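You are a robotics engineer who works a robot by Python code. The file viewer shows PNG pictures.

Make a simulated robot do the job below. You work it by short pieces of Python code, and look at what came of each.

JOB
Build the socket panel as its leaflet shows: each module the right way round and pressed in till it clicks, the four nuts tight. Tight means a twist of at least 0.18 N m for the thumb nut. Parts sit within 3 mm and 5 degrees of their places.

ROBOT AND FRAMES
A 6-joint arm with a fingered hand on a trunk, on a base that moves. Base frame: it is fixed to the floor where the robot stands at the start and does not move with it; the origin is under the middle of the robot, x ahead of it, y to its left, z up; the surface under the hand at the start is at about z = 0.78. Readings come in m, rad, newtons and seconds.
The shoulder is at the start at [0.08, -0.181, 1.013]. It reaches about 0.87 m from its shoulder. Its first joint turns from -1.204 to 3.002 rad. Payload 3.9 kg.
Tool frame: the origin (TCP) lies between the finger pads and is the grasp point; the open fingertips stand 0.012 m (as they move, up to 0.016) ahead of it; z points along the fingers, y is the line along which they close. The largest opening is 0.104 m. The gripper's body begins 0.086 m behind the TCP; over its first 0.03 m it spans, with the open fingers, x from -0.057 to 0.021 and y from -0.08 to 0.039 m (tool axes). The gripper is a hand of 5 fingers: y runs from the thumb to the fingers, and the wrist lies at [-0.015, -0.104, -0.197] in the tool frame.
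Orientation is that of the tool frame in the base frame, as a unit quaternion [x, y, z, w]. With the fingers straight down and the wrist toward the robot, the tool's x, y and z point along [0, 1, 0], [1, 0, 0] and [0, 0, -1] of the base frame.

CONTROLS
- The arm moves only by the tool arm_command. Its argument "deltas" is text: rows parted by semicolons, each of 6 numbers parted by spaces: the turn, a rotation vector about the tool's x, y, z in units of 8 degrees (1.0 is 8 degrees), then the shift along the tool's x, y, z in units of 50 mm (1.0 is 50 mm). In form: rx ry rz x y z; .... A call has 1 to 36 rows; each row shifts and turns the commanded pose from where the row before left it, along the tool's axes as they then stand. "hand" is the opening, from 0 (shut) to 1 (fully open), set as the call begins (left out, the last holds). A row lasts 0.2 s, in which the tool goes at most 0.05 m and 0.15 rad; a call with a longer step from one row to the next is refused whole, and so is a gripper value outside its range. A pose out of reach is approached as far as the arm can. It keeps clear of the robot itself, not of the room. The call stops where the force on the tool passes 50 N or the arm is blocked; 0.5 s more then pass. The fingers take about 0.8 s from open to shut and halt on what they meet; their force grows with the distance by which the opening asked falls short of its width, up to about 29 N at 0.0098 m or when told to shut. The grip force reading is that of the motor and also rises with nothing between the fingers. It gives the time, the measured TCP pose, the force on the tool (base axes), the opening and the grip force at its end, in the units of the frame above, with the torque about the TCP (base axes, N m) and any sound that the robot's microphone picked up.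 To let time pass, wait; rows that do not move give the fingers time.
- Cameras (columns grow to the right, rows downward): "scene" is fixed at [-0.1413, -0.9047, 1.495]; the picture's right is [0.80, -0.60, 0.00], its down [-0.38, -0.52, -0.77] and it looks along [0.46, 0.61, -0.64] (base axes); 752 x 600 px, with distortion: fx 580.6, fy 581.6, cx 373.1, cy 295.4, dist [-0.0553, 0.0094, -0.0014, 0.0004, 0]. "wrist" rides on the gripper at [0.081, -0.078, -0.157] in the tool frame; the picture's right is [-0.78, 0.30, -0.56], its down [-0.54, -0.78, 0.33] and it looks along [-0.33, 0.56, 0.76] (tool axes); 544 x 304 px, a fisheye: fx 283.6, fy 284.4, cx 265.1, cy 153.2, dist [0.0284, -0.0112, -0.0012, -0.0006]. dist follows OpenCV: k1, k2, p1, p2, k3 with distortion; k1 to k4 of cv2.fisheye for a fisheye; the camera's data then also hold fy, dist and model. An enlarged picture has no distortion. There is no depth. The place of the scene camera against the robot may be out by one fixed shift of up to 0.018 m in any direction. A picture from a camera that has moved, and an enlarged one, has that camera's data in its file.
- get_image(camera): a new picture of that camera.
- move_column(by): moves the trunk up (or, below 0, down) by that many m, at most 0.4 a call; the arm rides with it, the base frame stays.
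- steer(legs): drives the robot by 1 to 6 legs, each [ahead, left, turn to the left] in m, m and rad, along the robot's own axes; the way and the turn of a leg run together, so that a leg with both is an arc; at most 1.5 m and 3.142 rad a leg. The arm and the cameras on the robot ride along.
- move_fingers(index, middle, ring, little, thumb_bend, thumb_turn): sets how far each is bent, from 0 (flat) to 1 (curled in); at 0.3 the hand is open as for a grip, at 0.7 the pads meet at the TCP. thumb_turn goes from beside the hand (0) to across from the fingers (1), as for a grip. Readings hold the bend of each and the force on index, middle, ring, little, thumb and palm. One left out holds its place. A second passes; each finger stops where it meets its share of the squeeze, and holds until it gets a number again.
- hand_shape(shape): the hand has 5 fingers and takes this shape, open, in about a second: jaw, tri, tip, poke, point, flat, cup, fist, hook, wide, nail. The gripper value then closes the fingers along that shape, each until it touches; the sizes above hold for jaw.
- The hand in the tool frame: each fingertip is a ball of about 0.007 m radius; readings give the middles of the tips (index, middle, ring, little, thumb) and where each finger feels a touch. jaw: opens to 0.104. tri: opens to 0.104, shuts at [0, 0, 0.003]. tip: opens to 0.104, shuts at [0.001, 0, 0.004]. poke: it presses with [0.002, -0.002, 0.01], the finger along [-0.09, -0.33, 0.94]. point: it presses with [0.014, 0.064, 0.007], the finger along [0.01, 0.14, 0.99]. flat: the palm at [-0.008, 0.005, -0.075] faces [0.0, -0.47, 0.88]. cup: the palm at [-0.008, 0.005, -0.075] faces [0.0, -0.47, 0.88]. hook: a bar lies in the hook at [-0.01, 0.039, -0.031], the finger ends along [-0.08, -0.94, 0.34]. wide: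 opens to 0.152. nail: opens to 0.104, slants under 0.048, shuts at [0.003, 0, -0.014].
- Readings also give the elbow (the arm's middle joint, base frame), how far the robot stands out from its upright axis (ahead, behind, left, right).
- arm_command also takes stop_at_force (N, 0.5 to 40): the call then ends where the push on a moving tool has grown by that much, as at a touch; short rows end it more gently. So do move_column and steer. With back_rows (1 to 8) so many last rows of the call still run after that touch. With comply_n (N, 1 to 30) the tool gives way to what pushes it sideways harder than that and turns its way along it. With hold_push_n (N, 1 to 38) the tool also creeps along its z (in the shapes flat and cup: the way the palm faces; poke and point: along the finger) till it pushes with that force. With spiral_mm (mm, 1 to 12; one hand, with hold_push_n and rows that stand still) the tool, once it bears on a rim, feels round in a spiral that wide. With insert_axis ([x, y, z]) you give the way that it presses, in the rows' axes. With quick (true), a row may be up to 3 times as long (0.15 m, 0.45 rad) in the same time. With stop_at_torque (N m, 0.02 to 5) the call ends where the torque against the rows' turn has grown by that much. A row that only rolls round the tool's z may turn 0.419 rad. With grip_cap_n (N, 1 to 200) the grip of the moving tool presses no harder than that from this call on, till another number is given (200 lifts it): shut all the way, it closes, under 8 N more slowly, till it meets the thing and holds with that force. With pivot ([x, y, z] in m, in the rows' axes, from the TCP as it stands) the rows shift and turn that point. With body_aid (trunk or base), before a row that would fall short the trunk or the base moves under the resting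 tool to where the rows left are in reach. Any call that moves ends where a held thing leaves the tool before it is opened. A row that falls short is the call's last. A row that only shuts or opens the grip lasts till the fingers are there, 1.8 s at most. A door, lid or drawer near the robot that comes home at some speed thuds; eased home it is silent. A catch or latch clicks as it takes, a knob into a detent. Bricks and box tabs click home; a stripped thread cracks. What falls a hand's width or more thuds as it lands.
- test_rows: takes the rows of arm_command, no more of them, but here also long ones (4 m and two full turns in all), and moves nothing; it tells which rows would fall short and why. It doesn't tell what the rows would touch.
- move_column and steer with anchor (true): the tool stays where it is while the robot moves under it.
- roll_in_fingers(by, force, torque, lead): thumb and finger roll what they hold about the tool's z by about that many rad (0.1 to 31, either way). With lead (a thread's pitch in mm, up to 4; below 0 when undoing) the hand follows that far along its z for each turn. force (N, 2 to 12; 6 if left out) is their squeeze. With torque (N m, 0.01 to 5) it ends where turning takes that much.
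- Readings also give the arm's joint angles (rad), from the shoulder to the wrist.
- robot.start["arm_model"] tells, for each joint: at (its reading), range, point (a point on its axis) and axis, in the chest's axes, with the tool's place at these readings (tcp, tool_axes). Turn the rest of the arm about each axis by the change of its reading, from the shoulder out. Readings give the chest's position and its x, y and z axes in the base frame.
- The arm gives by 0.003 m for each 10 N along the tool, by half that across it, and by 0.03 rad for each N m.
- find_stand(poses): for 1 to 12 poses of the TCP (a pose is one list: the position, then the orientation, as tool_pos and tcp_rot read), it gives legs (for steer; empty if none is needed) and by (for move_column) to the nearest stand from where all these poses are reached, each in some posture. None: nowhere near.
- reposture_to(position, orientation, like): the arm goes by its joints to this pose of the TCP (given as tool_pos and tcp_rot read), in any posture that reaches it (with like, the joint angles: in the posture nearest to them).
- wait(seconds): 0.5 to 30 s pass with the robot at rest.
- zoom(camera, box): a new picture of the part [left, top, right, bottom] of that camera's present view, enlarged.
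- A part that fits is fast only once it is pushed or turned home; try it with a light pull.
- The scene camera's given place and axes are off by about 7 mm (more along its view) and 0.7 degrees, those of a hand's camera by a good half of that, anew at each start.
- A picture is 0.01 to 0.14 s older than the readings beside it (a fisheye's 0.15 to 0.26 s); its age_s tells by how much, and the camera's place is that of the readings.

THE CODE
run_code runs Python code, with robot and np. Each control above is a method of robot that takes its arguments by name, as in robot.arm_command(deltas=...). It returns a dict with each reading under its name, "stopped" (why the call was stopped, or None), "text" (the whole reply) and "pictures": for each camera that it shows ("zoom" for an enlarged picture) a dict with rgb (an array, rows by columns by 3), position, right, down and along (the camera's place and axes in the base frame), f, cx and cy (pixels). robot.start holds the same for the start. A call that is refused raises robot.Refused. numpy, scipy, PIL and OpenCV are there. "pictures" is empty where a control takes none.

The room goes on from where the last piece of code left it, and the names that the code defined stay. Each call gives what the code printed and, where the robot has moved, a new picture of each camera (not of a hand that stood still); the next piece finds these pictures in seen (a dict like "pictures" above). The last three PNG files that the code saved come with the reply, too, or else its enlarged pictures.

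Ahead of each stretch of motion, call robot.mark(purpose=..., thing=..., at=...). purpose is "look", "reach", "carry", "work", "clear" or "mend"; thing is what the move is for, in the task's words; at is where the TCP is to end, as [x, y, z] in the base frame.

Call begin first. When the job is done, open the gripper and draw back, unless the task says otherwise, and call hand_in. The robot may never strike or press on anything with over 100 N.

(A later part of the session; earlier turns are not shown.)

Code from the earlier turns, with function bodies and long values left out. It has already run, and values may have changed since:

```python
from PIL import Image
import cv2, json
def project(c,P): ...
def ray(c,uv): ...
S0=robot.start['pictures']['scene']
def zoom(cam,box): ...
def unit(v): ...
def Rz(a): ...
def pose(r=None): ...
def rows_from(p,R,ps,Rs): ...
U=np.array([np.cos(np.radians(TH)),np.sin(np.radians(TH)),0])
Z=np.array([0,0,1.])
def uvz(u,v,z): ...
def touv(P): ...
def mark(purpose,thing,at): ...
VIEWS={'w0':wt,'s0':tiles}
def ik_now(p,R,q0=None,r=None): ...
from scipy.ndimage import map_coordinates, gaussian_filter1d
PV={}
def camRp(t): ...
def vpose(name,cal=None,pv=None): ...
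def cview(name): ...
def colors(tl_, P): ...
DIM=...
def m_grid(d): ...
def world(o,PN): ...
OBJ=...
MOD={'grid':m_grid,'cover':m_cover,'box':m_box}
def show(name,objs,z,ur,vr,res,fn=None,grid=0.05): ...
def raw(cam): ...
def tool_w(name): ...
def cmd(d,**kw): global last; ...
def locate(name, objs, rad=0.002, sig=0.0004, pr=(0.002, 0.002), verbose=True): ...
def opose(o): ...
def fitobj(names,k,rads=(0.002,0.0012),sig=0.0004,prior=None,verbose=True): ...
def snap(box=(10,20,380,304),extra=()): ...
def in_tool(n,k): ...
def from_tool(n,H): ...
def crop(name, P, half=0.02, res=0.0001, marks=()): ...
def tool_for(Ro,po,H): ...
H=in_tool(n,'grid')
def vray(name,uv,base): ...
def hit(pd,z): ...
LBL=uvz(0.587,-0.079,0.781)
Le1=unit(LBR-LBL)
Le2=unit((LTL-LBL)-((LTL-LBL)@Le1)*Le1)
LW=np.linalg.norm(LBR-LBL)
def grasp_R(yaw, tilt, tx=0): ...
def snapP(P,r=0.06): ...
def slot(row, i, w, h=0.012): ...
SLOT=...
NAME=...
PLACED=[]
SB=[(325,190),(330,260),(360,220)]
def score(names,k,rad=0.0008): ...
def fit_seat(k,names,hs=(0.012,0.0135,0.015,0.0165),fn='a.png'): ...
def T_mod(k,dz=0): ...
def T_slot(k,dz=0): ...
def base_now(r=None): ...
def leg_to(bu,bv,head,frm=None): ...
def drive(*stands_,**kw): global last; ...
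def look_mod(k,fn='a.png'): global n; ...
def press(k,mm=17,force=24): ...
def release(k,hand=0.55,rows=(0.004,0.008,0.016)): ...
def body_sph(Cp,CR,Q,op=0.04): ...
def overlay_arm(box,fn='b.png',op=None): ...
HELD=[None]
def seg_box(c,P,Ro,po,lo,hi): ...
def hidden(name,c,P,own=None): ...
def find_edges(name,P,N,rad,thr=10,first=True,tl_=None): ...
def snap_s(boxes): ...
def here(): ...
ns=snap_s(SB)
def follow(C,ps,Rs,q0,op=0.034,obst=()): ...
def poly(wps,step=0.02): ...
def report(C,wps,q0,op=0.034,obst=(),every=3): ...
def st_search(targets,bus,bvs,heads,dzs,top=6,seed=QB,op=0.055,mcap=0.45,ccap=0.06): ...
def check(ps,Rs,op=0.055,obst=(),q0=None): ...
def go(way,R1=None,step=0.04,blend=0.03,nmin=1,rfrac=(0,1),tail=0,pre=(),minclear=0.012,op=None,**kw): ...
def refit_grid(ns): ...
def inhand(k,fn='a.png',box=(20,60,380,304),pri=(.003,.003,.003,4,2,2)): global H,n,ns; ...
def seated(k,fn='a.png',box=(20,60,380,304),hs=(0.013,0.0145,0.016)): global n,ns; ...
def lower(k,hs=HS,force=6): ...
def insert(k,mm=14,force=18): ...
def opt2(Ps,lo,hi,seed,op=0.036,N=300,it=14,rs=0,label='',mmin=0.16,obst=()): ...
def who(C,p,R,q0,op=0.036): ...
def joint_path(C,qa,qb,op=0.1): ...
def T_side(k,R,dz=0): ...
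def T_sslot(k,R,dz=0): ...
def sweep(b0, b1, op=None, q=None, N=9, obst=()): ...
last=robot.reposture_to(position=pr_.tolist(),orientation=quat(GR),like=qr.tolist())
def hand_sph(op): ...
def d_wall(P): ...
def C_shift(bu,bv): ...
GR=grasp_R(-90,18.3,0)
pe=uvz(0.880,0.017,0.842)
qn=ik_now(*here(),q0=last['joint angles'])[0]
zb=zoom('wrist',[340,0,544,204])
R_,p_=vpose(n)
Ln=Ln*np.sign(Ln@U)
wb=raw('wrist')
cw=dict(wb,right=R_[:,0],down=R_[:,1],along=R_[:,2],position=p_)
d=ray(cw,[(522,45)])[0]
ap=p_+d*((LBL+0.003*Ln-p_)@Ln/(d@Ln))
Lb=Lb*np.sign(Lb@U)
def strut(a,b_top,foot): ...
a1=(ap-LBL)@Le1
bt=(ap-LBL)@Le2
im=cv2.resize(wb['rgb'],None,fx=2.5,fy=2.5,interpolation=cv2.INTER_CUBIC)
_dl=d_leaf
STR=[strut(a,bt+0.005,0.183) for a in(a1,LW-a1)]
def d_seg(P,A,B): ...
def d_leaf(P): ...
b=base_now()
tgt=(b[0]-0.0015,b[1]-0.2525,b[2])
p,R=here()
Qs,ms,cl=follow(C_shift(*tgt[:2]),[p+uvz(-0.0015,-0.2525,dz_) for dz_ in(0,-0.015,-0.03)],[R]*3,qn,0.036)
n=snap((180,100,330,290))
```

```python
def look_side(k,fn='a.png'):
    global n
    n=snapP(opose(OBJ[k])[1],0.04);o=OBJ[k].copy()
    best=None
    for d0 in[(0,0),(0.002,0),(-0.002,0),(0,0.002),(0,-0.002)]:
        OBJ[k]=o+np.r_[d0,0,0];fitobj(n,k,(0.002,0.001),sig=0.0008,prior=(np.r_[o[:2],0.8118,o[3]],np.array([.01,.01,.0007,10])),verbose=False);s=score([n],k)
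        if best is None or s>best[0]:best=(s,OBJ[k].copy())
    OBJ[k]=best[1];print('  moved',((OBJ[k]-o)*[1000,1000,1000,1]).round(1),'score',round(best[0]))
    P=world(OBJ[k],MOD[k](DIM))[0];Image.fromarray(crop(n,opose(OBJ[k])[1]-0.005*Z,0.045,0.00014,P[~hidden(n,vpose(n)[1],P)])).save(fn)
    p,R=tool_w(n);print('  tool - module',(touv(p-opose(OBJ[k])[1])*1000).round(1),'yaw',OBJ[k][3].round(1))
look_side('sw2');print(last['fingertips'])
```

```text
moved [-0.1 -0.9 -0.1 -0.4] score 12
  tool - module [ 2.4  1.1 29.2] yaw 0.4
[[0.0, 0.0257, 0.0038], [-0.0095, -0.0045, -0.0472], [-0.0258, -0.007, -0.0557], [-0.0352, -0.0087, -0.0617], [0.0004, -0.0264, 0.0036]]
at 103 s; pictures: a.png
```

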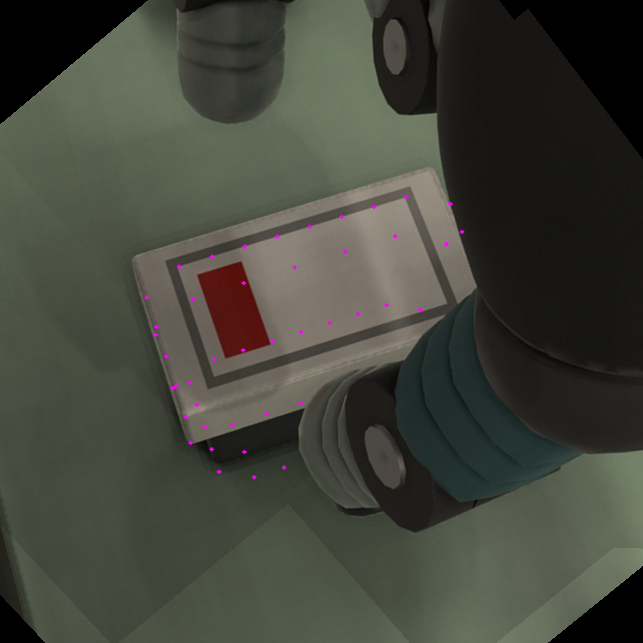

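```python
def coarse(names,k,span=0.006,axes=(0,1)):
    # grid search on precomputed gradient profiles, without occlusion changes
    o=OBJ[k].copy();best=(-1,None);PN=MOD[k](DIM);P,N=world(o,PN);L=np.linalg.norm(N,axis=1);Nn=N/L[:,None];s=np.linspace(-2*span,2*span,161);G=[]
    for v_ in names:
        tl_=cview(v_);c=tl_[0]['position'];vv=c-P;vv/=np.linalg.norm(vv,axis=1,keepdims=True)
        col=np.zeros((len(P),161,3));ok=np.ones(len(P),bool)
        for a,b_ in((0,54),(54,108),(108,161)):
            cc,oo=colors(tl_,P[:,None]+s[None,a:b_,None]*Nn[:,None]);col[:,a:b_]=cc;ok&=oo
        g=np.linalg.norm(gaussian_filter1d(col,2,axis=1,order=1),axis=2);g[:,51:58]*=1;g=np.minimum(g/2.5,1)
        ok&=((L<1.5)|((vv*Nn).sum(1)>0.22))&~hidden(v_,c,P);G.append((g[ok],Nn[ok]))
    for du in np.arange(-span,span+1e-9,0.0003):
        for dv in np.arange(-span,span+1e-9,0.0003):
            d=uvz(du,dv,0);sc=sum(g[np.arange(len(g)),np.round((Nk@d+2*span)/(s[1]-s[0])).astype(int)].sum() for g,Nk in G)
            if sc>best[0]: best=(sc,du,dv)
    OBJ[k]=o+np.r_[best[1],best[2],np.zeros(len(o)-2)];return best
def look_side(k,fn='a.png'):
    global n
    n=snapP(opose(OBJ[k])[1],0.045);o=OBJ[k].copy();print('  coarse',np.round(coarse([n],k),4))
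    fitobj(n,k,(0.0012,0.001),sig=0.0008,prior=(np.r_[OBJ[k][:2],0.8118,o[3]],np.array([.01,.01,.0007,10])),verbose=False)
    print('  moved',((OBJ[k]-o)*[1000,1000,1000,1]).round(1),'score',round(score([n],k)))
    P=world(OBJ[k],MOD[k](DIM))[0];Image.fromarray(crop(n,opose(OBJ[k])[1]-0.005*Z,0.045,0.00014,P[~hidden(n,vpose(n)[1],P)])).save(fn)
    p,R=tool_w(n);print('  tool - module',(touv(p-opose(OBJ[k])[1])*1000).round(1),'yaw',OBJ[k][3].round(1))
look_side('sw2')
```

```text
coarse [ 2.1e+01 -3.0e-04 -3.3e-03]
  moved [-0.1 -3.6 -0.3 -0.3] score 15
  tool - module [ 2.5  4.7 29.5] yaw 0.2
at 103 s; pictures: a.png
```

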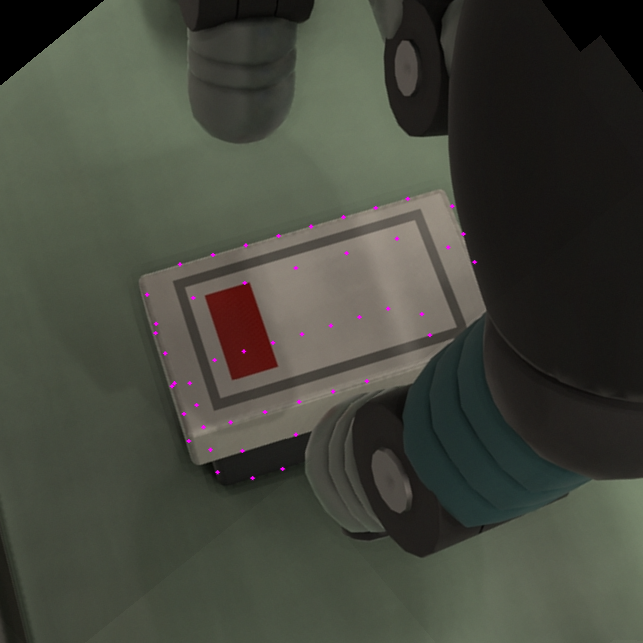

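```python
def grip_side(k,Rside,depth=0.0038,cap=12,du=0.0):
    global H
    Ro,po=opose(OBJ[k]);Rg_=Rz(OBJ[k][3])@Rside;pg_=po-depth*Z-0.0037*Rg_[:,2]+du*U
    go(pg_,Rg_,step=0.012,nmin=3,minclear=0.01,op=0.036,stop_at_force=5)
    assert last['stopped'] is None
    H=(Rg_.T@Ro,Rg_.T@(po-pg_))
    cmd('0 0 0 0 0 0',hand=0.0,grip_cap_n=cap);print(last['fingertips'])
grip_side('sw2',GR,du=0.0015)
assert last['finger forces'][0]>3 and last['width']>0.012
mark('carry',NAME['sw2'],slot(*SLOT['sw2'],0.024)[1])
go(pose()[0]+0.040*Z+0.001*U,step=0.014,minclear=0.009,op=0.03)
def held_view(k,fn='a.png',pri=(.003,.003,.002,4,4,6)):
    global n,H
    n=snap((190,110,330,280));HELD[0]=k;OBJ[k]=from_tool(n,H);print('  coarse',np.round(coarse([n],k,0.004),4));x0=OBJ[k].copy()
    fitobj(n,k,(0.0015,0.001),sig=0.0008,prior=(x0,np.array(pri)));H=in_tool(n,k);print('  H',(H[1]*1000).round(1),'bottom z',round(OBJ[k][2]-0.032,4),'score',round(score([n],k)))
    P=world(OBJ[k],MOD[k](DIM))[0];Image.fromarray(crop(n,opose(OBJ[k])[1]-0.005*Z,0.045,0.00014,P[~hidden(n,vpose(n)[1],P)])).save(fn)
held_view('sw2')
```

```text
check: margin 0.23 leaf/wall/table [0.017 0.014 0.028] q end [-0.59  1.14  0.53 -2.04  1.03 -0.71]
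t 105.7 stop None pos [ 0.7213 -0.5527  0.8127] yaw/pitch/roll [-113.25  -16.88   -7.16] F [1.1, 0.0, -0.8] T [-0.02, 0.03, -0.05] w 0.0365 ff [0.0, 0.0, 0.1, 0.0, 0.0, 0.1] {}
   err uvz mm [-3.1  2.3  1.6] ang [-0.04  0.02 -0.05]
t 107.3 stop None pos [ 0.7211 -0.5528  0.8125] yaw/pitch/roll [-113.24  -16.91   -7.05] F [-0.6, 0.4, -0.3] T [0.0, 0.04, -0.03] w 0.0197 ff [11.1, 0.0, 0.0, 0.0, 10.9, 0.1] {}
  >> ['mean force: [-0.04, -0.08, 0.13]', 'touch: [[0.0011, 0.0154, 0.0037], -, -, -, [0.0001, -0.0094, 0.0033]]']
[[0.0013, 0.0193, 0.0039], [-0.0085, -0.0036, -0.0533], [-0.0251, -0.0069, -0.0608], [-0.0356, -0.0065, -0.0663], [-0.0002, -0.0161, 0.0028]]
   check: margin 0.16 leaf/wall/table [0.011 0.018 0.035] q end [-0.98  1.31  0.74 -1.7   0.98 -0.6 ]
t 108.7 stop None pos [ 0.7225 -0.5528  0.8534] yaw/pitch/roll [-113.24  -16.91   -7.05] F [0.8, 0.1, 0.5] T [0.01, -0.01, 0.02] w 0.0189 ff [11.1, 0.1, 0.0, 0.0, 11.3, 0.0] {}
  >> ['touch: [[0.0003, 0.015, 0.0036], -, -, -, [0.0002, -0.0095, 0.0037]]']
   err uvz mm [0.3 0.5 0.9] ang [0. 0. 0.]
  coarse [ 1.63049e+01  2.00000e-03 -1.30000e-03]
fit sw2 [ 0.8812 -0.2436  0.8504  1.5869  1.6172 -7.2389] n 20 of 66 med 0.53
  H [0.9 2.4 3.1] bottom z 0.8184 score 12
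at 109 s; pictures: scene, wrist, a.png
```

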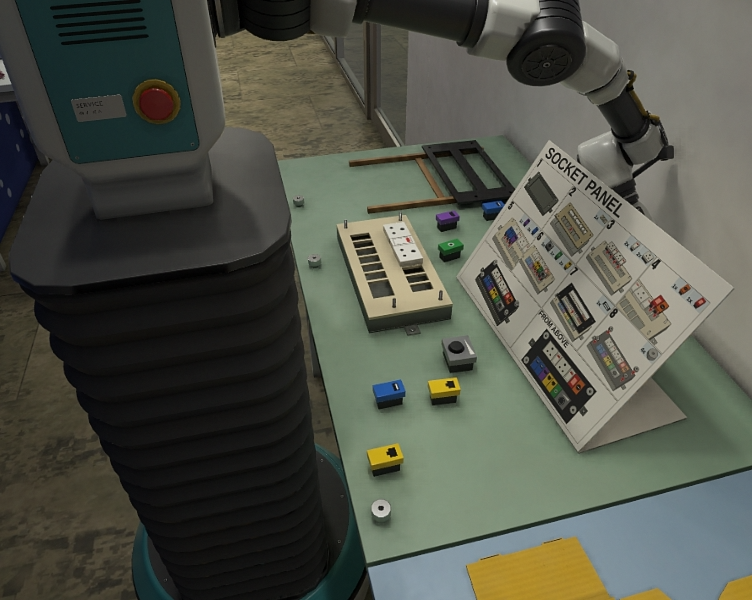

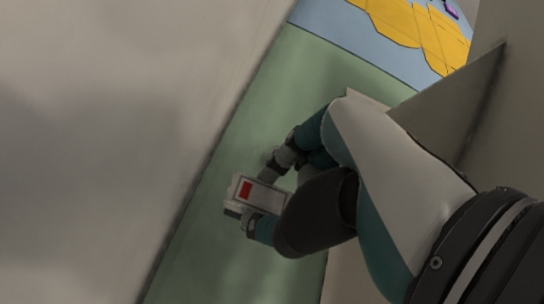

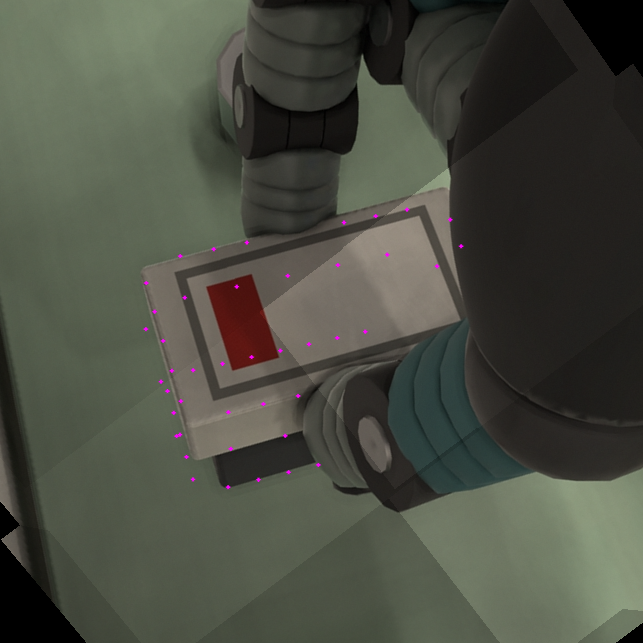

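```python
Ro,po=opose(np.array([0,0,0,0.2]));Rg_=Rz(0.2)@GR;H=(Rg_.T@Ro,np.array([0.0005,0.0028,0.0]))
b=base_now();tgt=(b[0]+0.0015,b[1]+0.235,b[2]);qn=ik_now(*pose(),q0=last['joint angles'])[0];sweep(b,tgt,q=qn,N=26)
drive(tgt,stop_at_force=6)
n=snap((150,0,380,290));HELD[0]='sw2';OBJ['sw2']=from_tool(n,H)
o=OBJ['orange'].copy();print(coarse([n],'orange'));OBJ['orange']=o
P=world(OBJ['sw2'],MOD['sw2'](DIM))[0];Image.fromarray(crop(n,opose(OBJ['sw2'])[1]-0.005*Z,0.045,0.00014,P[~hidden(n,vpose(n)[1],P)])).save('a.png')
```

```text
sweep: leaf 0.011 wall 0.018 column 0.028 [] tool [[0.878, -0.237, 0.853], [0.879, -0.115, 0.853], [0.88, -0.002, 0.853]]
t 114.0 stop None pos [ 0.8139 -0.3362  0.8537] yaw/pitch/roll [-113.24  -16.91   -7.05] F [0.8, -0.7, 0.0] T [-0.01, 0.0, -0.02] w 0.0207 ff [11.3, 0.1, 0.0, 0.0, 11.2, 0.0] {}
   base [ 0.105  0.076 67.838] tool uvz [ 0.881 -0.002  0.854]
(np.float64(12.50592679775493), np.float64(0.0005999999999999981), np.float64(-0.003300000000000001))
at 114 s; pictures: scene, wrist, a.png
```

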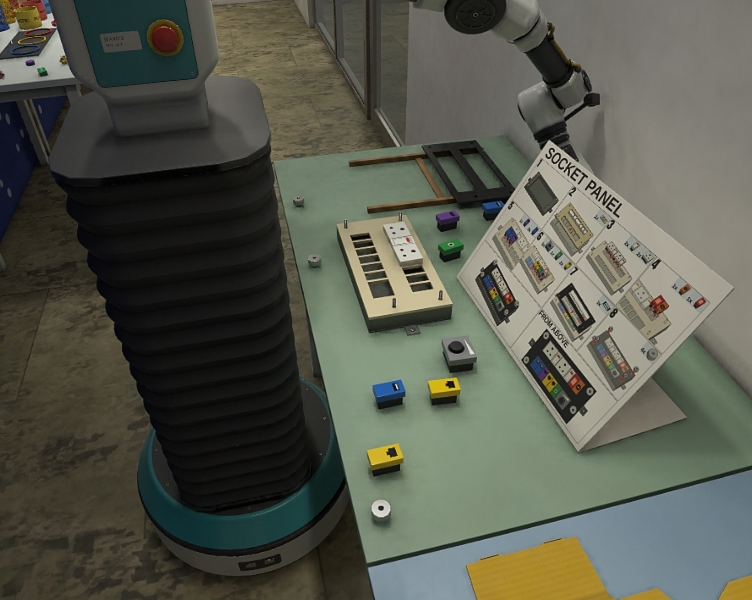

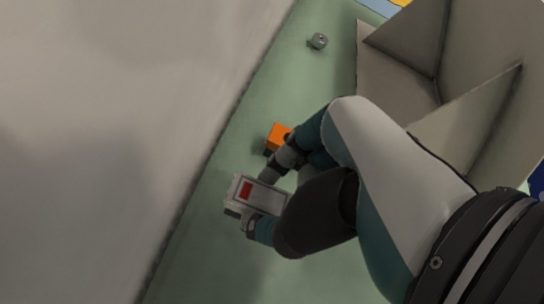

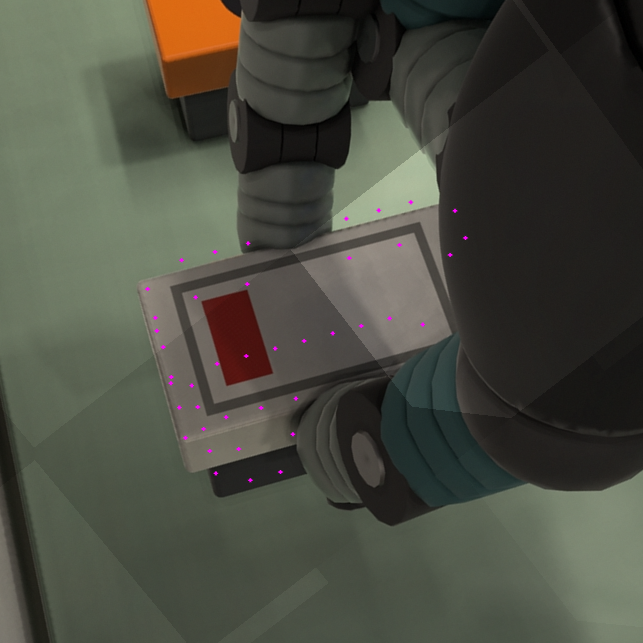

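```python
H=(H[0],np.array([0.0008,0.0024,0.002]))
b=base_now();GRp=Rz(-0.5)@GR
pc_=uvz(b[0]+0.67,b[1]+0.165,0.884)
go([uvz(0.845,0.09,0.857),uvz(0.805,0.18,0.872),pc_],GRp,step=0.03,blend=0.05,op=0.03)
pt,Rt=tool_for(*slot(*SLOT['sw2'],0.065),H);d=touv(pt-pose()[0]);b=base_now();tgt=(b[0]+d[0],b[1]+d[1],b[2]);print(tgt)
sweep(b,tgt,N=21,obst=PLACED+['green','purple'])
```

```text
check: margin 0.11 leaf/wall/table [0.121 0.021 0.069] q end [-0.15  1.17  1.08 -2.39  1.73 -0.32]
t 117.4 stop None pos [ 0.8065 -0.0684  0.8869] yaw/pitch/roll [-113.71  -16.77   -7.1 ] F [-0.4, -0.2, -0.7] T [0.0, -0.02, -0.02] w 0.0207 ff [11.3, 0.1, 0.0, 0.0, 11.3, 0.1] {}
  >> ['touch: [[-0.0001, 0.0141, 0.005], -, -, -, [-0.001, -0.0113, 0.0024]]']
   err uvz mm [-2.8  2.   2.9] ang [0.16 0.07 0.15]
(np.float64(-0.1691337290959236), np.float64(-0.24025887295008766), np.float64(67.83820294348946))
   sweep: leaf 0.082 wall 0.129 column 0.029 [0.05, 0.048, 0.06, 0.066, 0.066] tool [[0.77, 0.241, 0.889], [0.633, 0.083, 0.889], [0.496, -0.075, 0.889]]
at 117 s; pictures: scene, wrist
```

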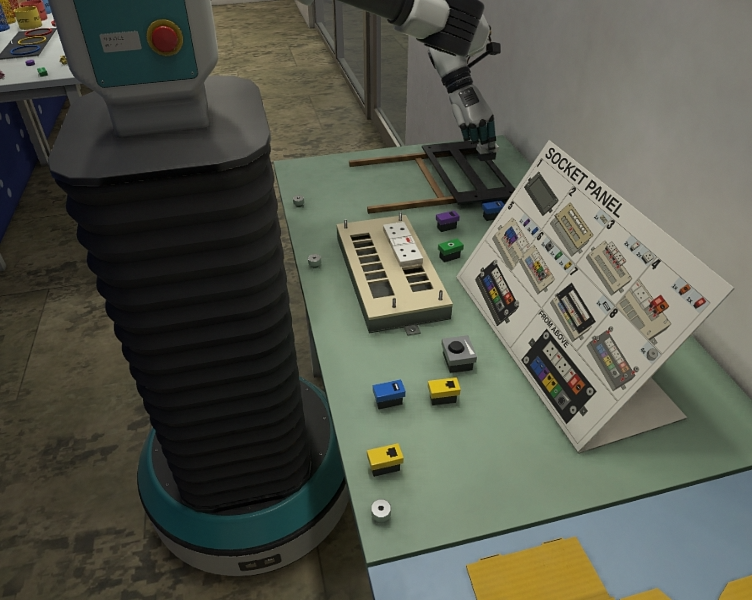

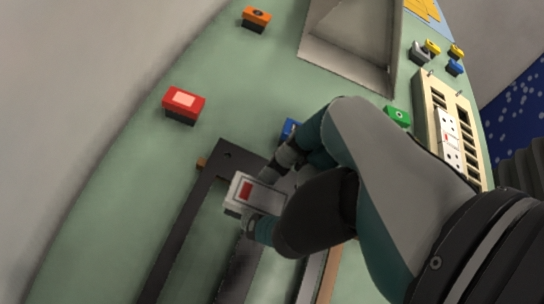

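```python
print(touv(hit(vray('s1',(4,268),S0),0)),touv(hit(vray('s1',(47,167),S0),0)))
n=snap((420,40,544,200));R_,p_=vpose(n);wb=raw('wrist');cw=dict(wb,right=R_[:,0],down=R_[:,1],along=R_[:,2],position=p_)
Image.fromarray(zoom('wrist',[400,0,544,144])['rgb']).save('a.png')
print(project(cw,[uvz(-0.46,-0.3,0),uvz(-0.8,-0.3,0),uvz(-0.8,-1.5,0),uvz(-0.46,-1.5,0)]).round())
```

```text
[-0.86599941  1.39249486  0.        ] [-0.85335011  2.34334881  0.        ]
[[449. 248.]
 [481. 261.]
 [465. 122.]
 [437. 103.]]
at 117 s; pictures: a.png
```

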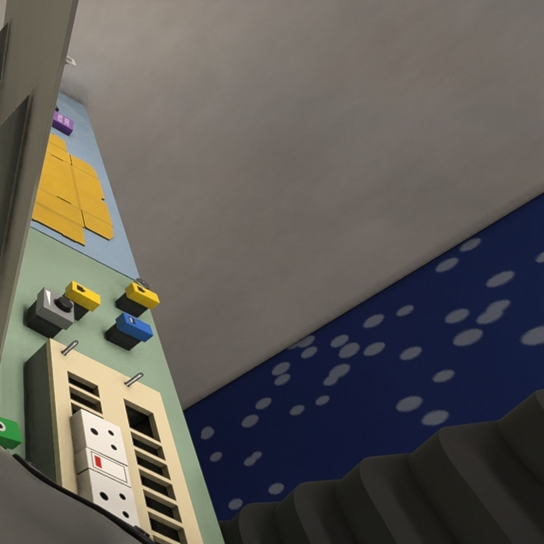

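```python
drive(tgt)
def inhand(k,fn='a.png',box=(100,0,400,304),pri=(.003,.003,.003,4,3,4),sb=None):
    global H,n,ns
    n=snap(box);ns=snap_s(sb or SB);HELD[0]=k;OBJ[k]=from_tool(n,H)
    refit_grid(ns);locate(n,['grid'],0.004)
    OBJ[k]=from_tool(n,H);x0=OBJ[k].copy();best=None
    for dz_ in(0,-0.0015,0.0015):
        OBJ[k]=x0+[0,0,dz_,0,0,0];coarse([n,ns],k,0.003)
        fitobj([n,ns],k,(0.0015,0.001),sig=0.0006,prior=(x0,np.array(pri)),verbose=False);s=score([n,ns],k)
        if best is None or s>best[0]: best=(s,OBJ[k].copy())
    OBJ[k]=best[1];fitobj([n,ns],k,(0.001,),sig=0.0006,prior=(x0,np.array(pri)))
    H=in_tool(n,k);Ro,po=opose(OBJ[k]);Rs_,ps_=slot(*SLOT[k],0)
    print('  H',(H[1]*1000).round(1),'bottom - window',((po-0.032*Ro[:,2]-ps_)@Rs_*1000).round(2),'yaw,tilts',(OBJ[k][3:]-[OBJ['grid'][3],0,0]).round(1),'score',round(score([n],k)),round(score([ns],k)))
    P=np.r_[world(OBJ[k],MOD[k](DIM))[0],world(OBJ['grid'],m_grid(DIM))[0]]
    Image.fromarray(np.hstack([crop(v_,po-0.02*Z,0.048,0.00013,P[~hidden(v_,vpose(v_)[1],P)])[:735,:735] for v_ in(n,ns)])).save(fn)
inhand('sw2')
```

```text
t 120.7 stop None pos [ 0.4318 -0.2541  0.8855] yaw/pitch/roll [-113.71  -16.77   -7.1 ] F [-0.2, -0.3, 0.4] T [0.01, -0.02, 0.0] w 0.0207 ff [11.3, 0.1, 0.1, 0.0, 11.3, 0.0] {}
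   base [-0.17  -0.239 67.609] tool uvz [ 0.496 -0.071  0.886]
fit grid [ 0.4638 -0.0362  0.8171 -0.4641] n 161 of 214 med 0.14
locate w53 35 0.47 [-0.8 -0.1 -0.5  0.3  2.1 -1.8]
fit sw2 [ 0.4979 -0.073   0.8853  0.4739  2.4096 -0.9457] n 45 of 132 med 0.36
  H [1.4 1.7 0.6] bottom - window [-1.14  3.88 36.2 ] yaw,tilts [ 0.9  2.4 -0.9] score 15 16
at 121 s; pictures: scene, wrist, a.png
```

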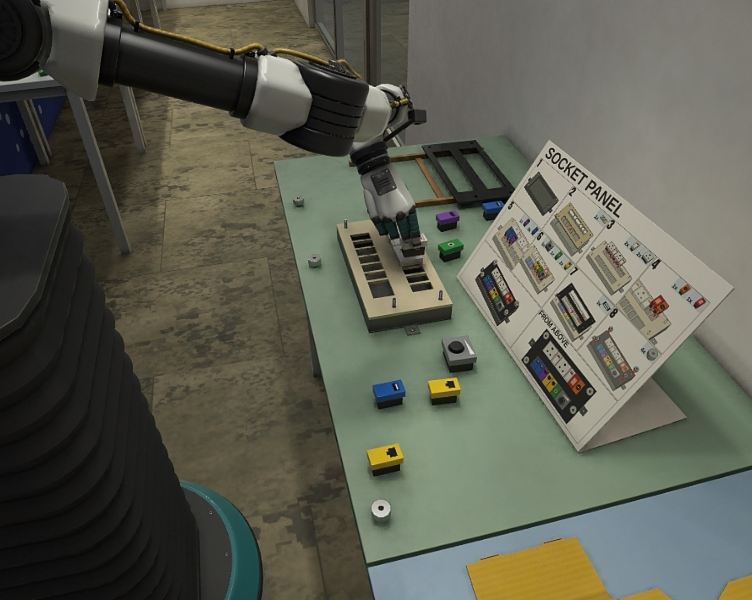

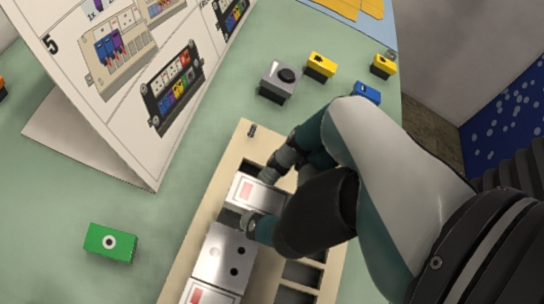

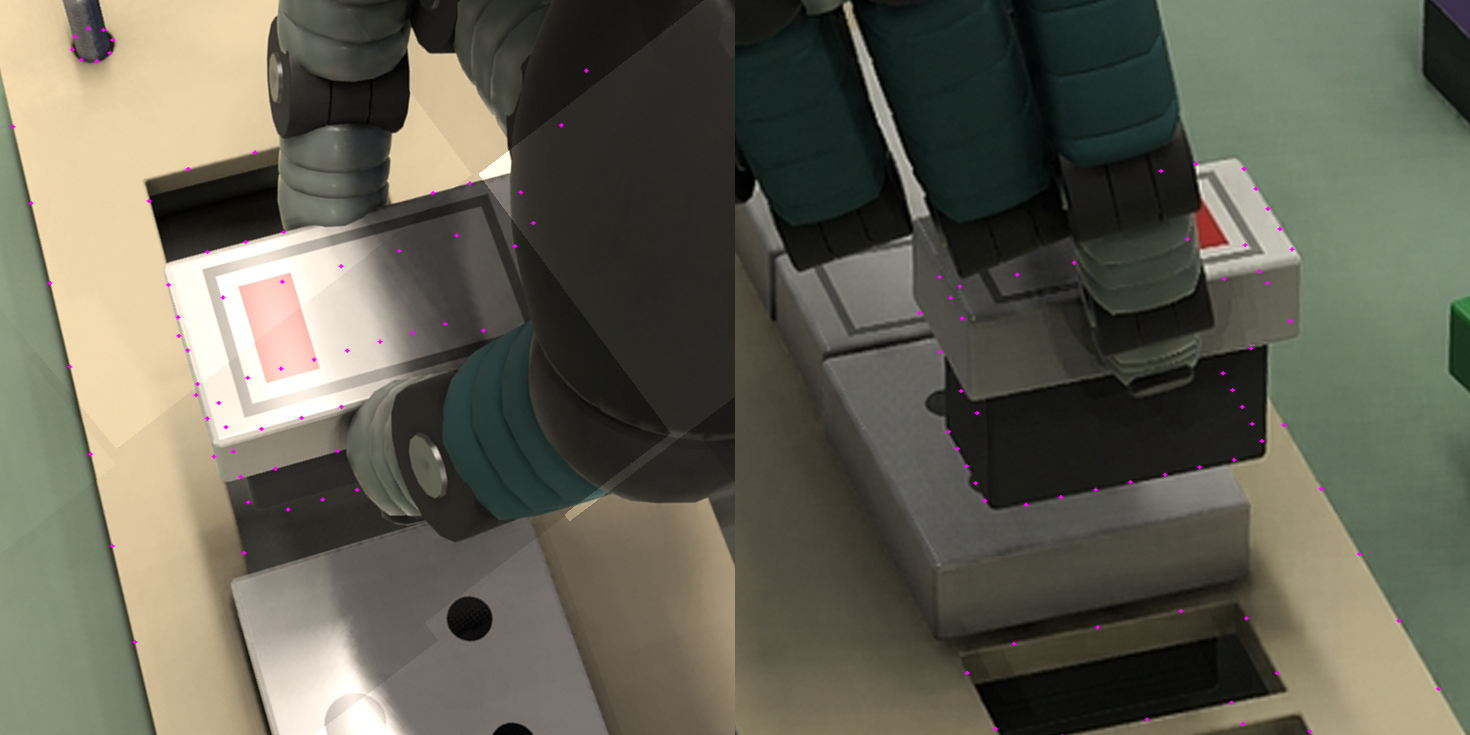

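```python
def inhand(k,fn='a.png',box=(100,0,400,304),pri=(.003,.003,.003,4,3,4),sb=None,lm=True):
    global H,n,ns
    n=snap(box);ns=snap_s(sb or SB);HELD[0]=k;OBJ[k]=from_tool(n,H)
    refit_grid(ns);locate(n,['grid'],0.004,verbose=not lm)
    if lm: locate(n,['grid']+PLACED,0.001)
    OBJ[k]=from_tool(n,H);x0=OBJ[k].copy();best=None
    for dz_ in(0,-0.0015,0.0015):
        OBJ[k]=x0+[0,0,dz_,0,0,0];coarse([n,ns],k,0.003)
        fitobj([n,ns],k,(0.0015,0.001),sig=0.0006,prior=(x0,np.array(pri)),verbose=False);s=score([n,ns],k)
        if best is None or s>best[0]: best=(s,OBJ[k].copy())
    OBJ[k]=best[1];fitobj([n,ns],k,(0.001,),sig=0.0006,prior=(x0,np.array(pri)))
    H=in_tool(n,k);Ro,po=opose(OBJ[k]);Rs_,ps_=slot(*SLOT[k],0)
    print('  H',(H[1]*1000).round(1),'bottom - window',((po-0.032*Ro[:,2]-ps_)@Rs_*1000).round(2),'yaw,tilts',(OBJ[k][3:]-[OBJ['grid'][3],0,0]).round(1),'score',round(score([n],k)),round(score([ns],k)))
    P=np.r_[world(OBJ[k],MOD[k](DIM))[0],world(OBJ['grid'],m_grid(DIM))[0]]
    Image.fromarray(np.hstack([crop(v_,po-0.02*Z,0.048,0.00013,P[~hidden(v_,vpose(v_)[1],P)])[:735,:735] for v_ in(n,ns)])).save(fn)
pt,Rt=tool_for(*slot(*SLOT['sw2'],0.038),H)
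go([pt+0.015*Z,pt],Rt,step=0.012,rfrac=(0,0.6),op=0.03);inhand('sw2')
```

```text
check: margin 0.25 leaf/wall/table [0.103 0.393 0.074] q end [-0.02  1.06  0.95 -2.55  1.75 -0.41]
t 122.0 stop None pos [ 0.4325 -0.2573  0.8542] yaw/pitch/roll [-114.32  -14.91   -9.14] F [0.3, 0.1, -0.3] T [0.03, -0.01, 0.03] w 0.0207 ff [11.3, 0.1, 0.1, 0.1, 11.4, 0.1] {}
  >> ['touch: [[0.0002, 0.0134, 0.0046], -, -, -, [-0.0001, -0.0114, 0.0026]]']
   err uvz mm [-0.3 -0.1 -1. ] ang [-0.04  0.02  0.29]
fit grid [ 0.4639 -0.0363  0.8171 -0.4727] n 158 of 214 med 0.15
locate w55 73 1.76 [-0.9  0.2 -0.4 -1.4  0.6 -2.4]
fit sw2 [ 0.4996 -0.0741  0.8542 -0.2756 -1.7246  0.5525] n 34 of 132 med 0.27
  H [0.9 0.2 1.9] bottom - window [-0.29  0.44  5.06] yaw,tilts [ 0.2 -1.7  0.6] score 10 17
at 122 s; pictures: scene, wrist, a.png
```

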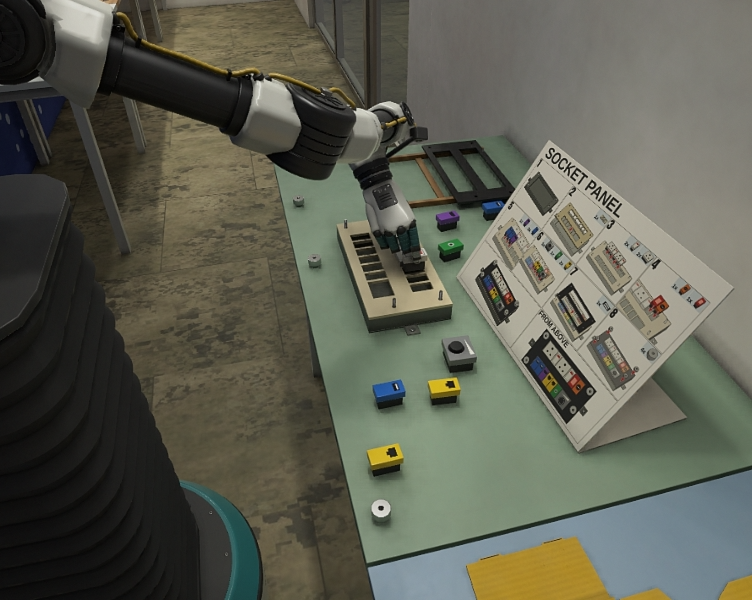

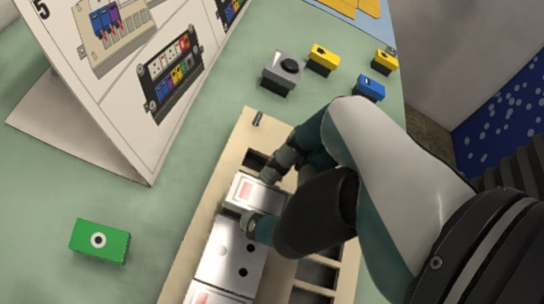

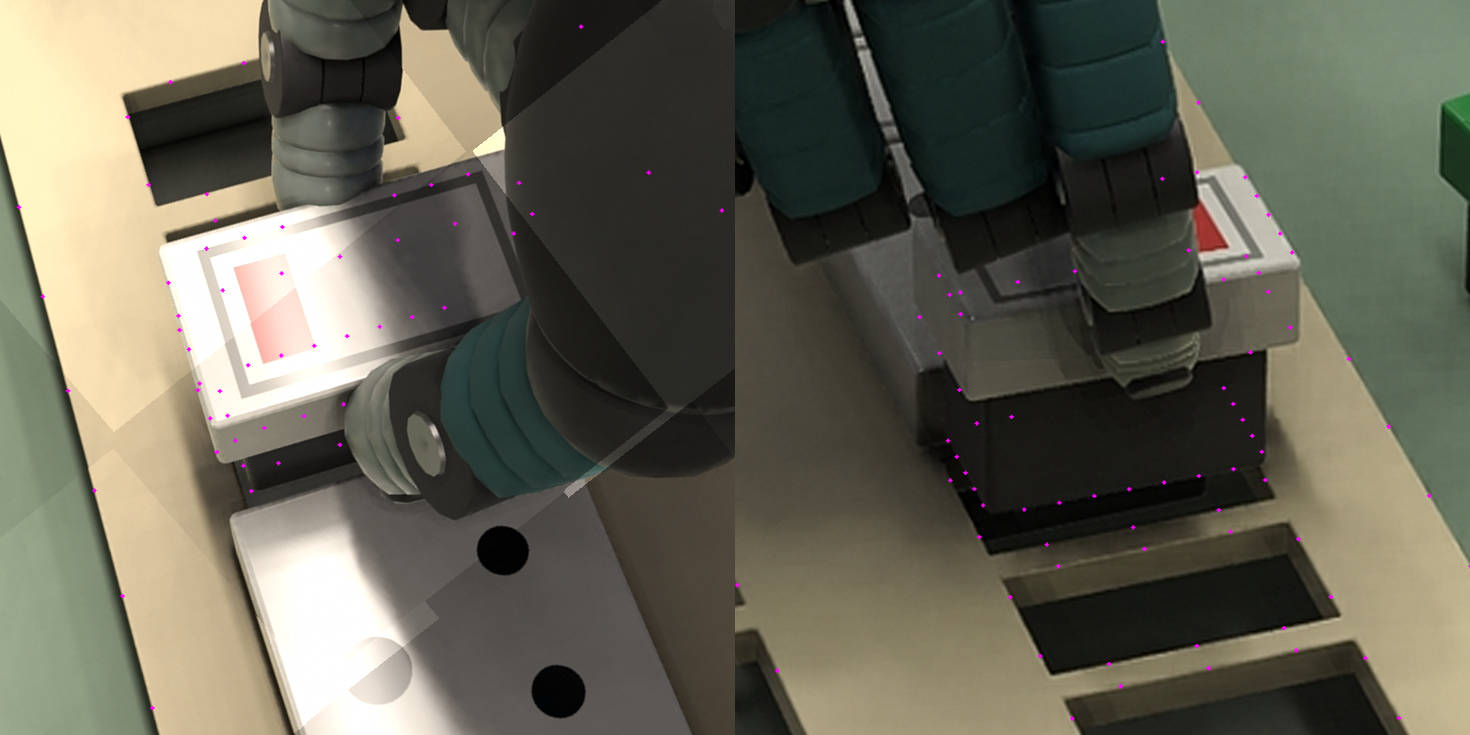

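```python
def locate2(name,objs,verbose=True):
    # coarse search of the view's shift in the table plane, then the fine fit
    best=None;Rc=camRp(VIEWS[name][0])[0]
    for dz_ in(0,0.002,-0.001):
        PV[name]=np.r_[0,0,0,Rc.T@(dz_*Z)];o=OBJ[objs[0]].copy();_,du,dv=coarse([name],objs[0],0.005);OBJ[objs[0]]=o
        PV[name]=np.r_[0,0,0,Rc.T@(dz_*Z-uvz(du,dv,0))];locate(name,objs,0.001,verbose=False,pr=(0.0015,0.003))
        s=sum(score([name],k) for k in objs)
        if best is None or s>best[0]: best=(s,PV[name].copy())
    PV[name]=best[1];locate(name,objs,0.0008,verbose=verbose,pr=(0.0015,0.003));print('  score',round(best[0]))
Hprev=(H[0],np.array([0.0014,0.0017,0.0006]))
Rs_,ps_=slot(*SLOT['sw2'],0.038);Hprev=(Rt.T@Rs_,Rt.T@(ps_-pt));print(Hprev[1])
OBJ['sw2']=from_tool(n,Hprev);locate2(n,['grid']+PLACED)
def fit_held(k,H0,pri=(.002,.002,.002,3,2,3),fn='a.png'):
    global H
    OBJ[k]=from_tool(n,H0);x0=OBJ[k].copy();best=None
    for d0 in[(0,0,0),(0,0.0012,0),(0,-0.0012,0),(0,0,0.0012),(0,0,-0.0012),(0.0012,0,0),(-0.0012,0,0)]:
        OBJ[k]=x0+np.r_[d0,0,0,0];fitobj([n,ns],k,(0.0012,0.0008),sig=0.0006,prior=(x0,np.array(pri)),verbose=False);s=score([n,ns],k)
        if best is None or s>best[0]: best=(s,OBJ[k].copy())
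    OBJ[k]=best[1];H=in_tool(n,k);Ro,po=opose(OBJ[k]);Rs_,ps_=slot(*SLOT[k],0)
    print('  H',(H[1]*1000).round(1),'bottom - window',((po-0.032*Ro[:,2]-ps_)@Rs_*1000).round(2),'yaw,tilts',(OBJ[k][3:]-[OBJ['grid'][3],0,0]).round(1),'score',round(score([n],k)),round(score([ns],k)))
    P=np.concatenate([world(OBJ[x],MOD[x](DIM))[0] for x in[k,'grid']+PLACED])
    Image.fromarray(np.hstack([crop(v_,po-0.02*Z,0.048,0.00013,P[~hidden(v_,vpose(v_)[1],P)])[:735,:735] for v_ in(n,ns)])).save(fn)
fit_held('sw2',Hprev)
```

```text
[0.00138795 0.00169323 0.00056239]
locate w55 72 1.85 [-0.5  0.2 -0.3 -1.4  0.7 -2.5]
  score 47
  H [1.1 1.6 1. ] bottom - window [-0.77 -1.28  6.19] yaw,tilts [-0.5 -2.3  1.3] score 15 21
at 122 s; pictures: a.png
```

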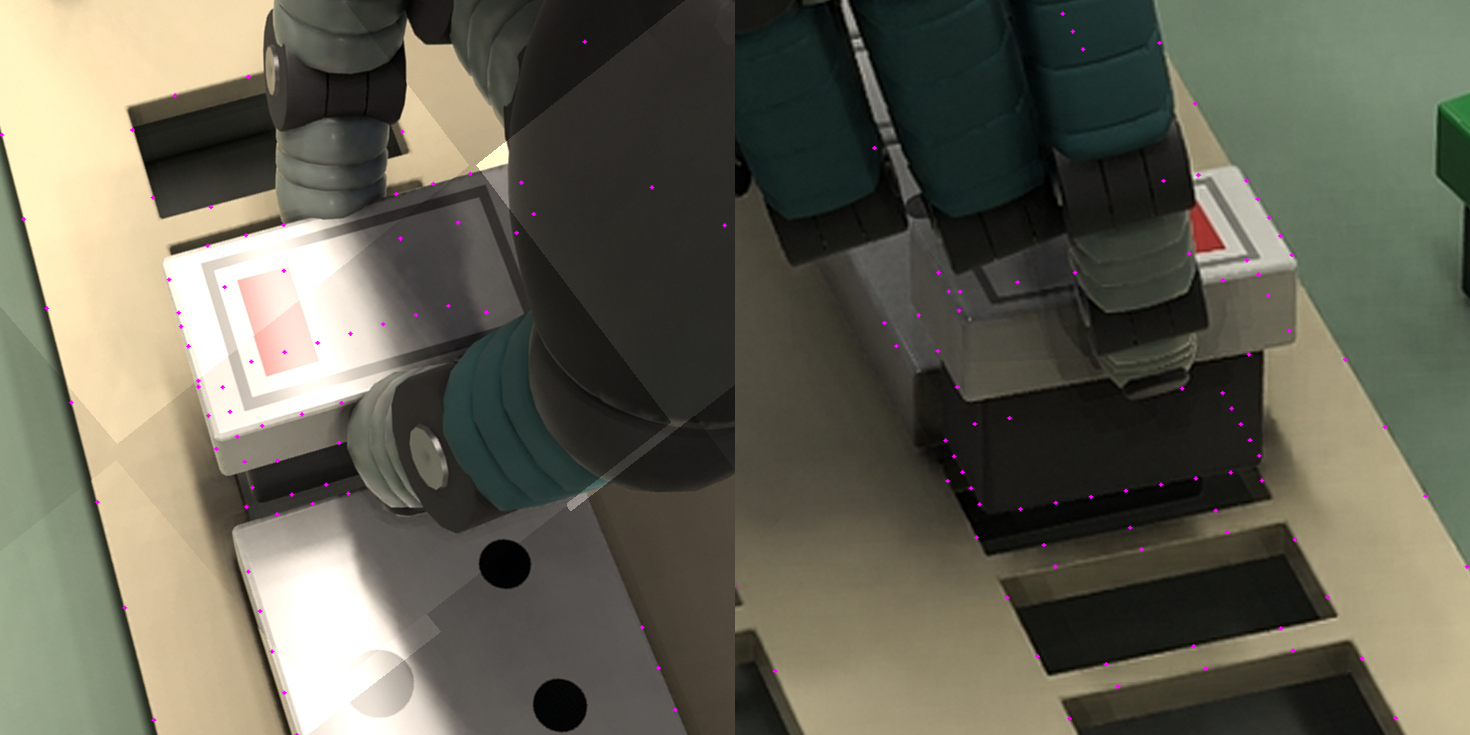

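```python
h=lower('sw2',hs=(0.037,0.035,0.033,0.031,0.029,0.027,0.025,0.023,0.021),force=3)
n=snap((100,0,400,304));ns=snap_s(SB);OBJ['sw2']=from_tool(n,H);refit_grid(ns);locate2(n,['grid']+PLACED);fit_held('sw2',H)
```

```text
t 124.3 stop stopped in row 9: the force on the tool changed by as much as was asked; the commanded pose now lies on the row's line, as far along as the tool got pos [ 0.4331 -0.2579  0.844 ] yaw/pitch/roll [-114.37  -16.91   -7.47] F [0.2, -0.9, 0.8] T [-0.01, 0.0, 0.03] w 0.0208 ff [12.2, 0.0, 0.0, 0.0, 11.7, 0.0] {}
  >> ['touch: [[-0.0001, 0.0148, 0.0043], -, -, -, [0.0001, -0.0101, 0.0025]]', "stopped in row 9: the force on the tool changed by as much as was asked; the commanded pose now lies on the row's line, as far along as the tool got"]
  top above grid about 26.3
fit grid [ 0.4639 -0.0359  0.8171 -0.44  ] n 152 of 214 med 0.16
locate w57 70 1.69 [-0.3  0.1 -0.3 -0.5  2.5  0.7]
  score 42
  H [ 1.8  1.5 -0.7] bottom - window [ 0.39  1.41 -5.32] yaw,tilts [-1.5  3.5  1.2] score 13 13
at 124 s; pictures: scene, wrist, a.png
```

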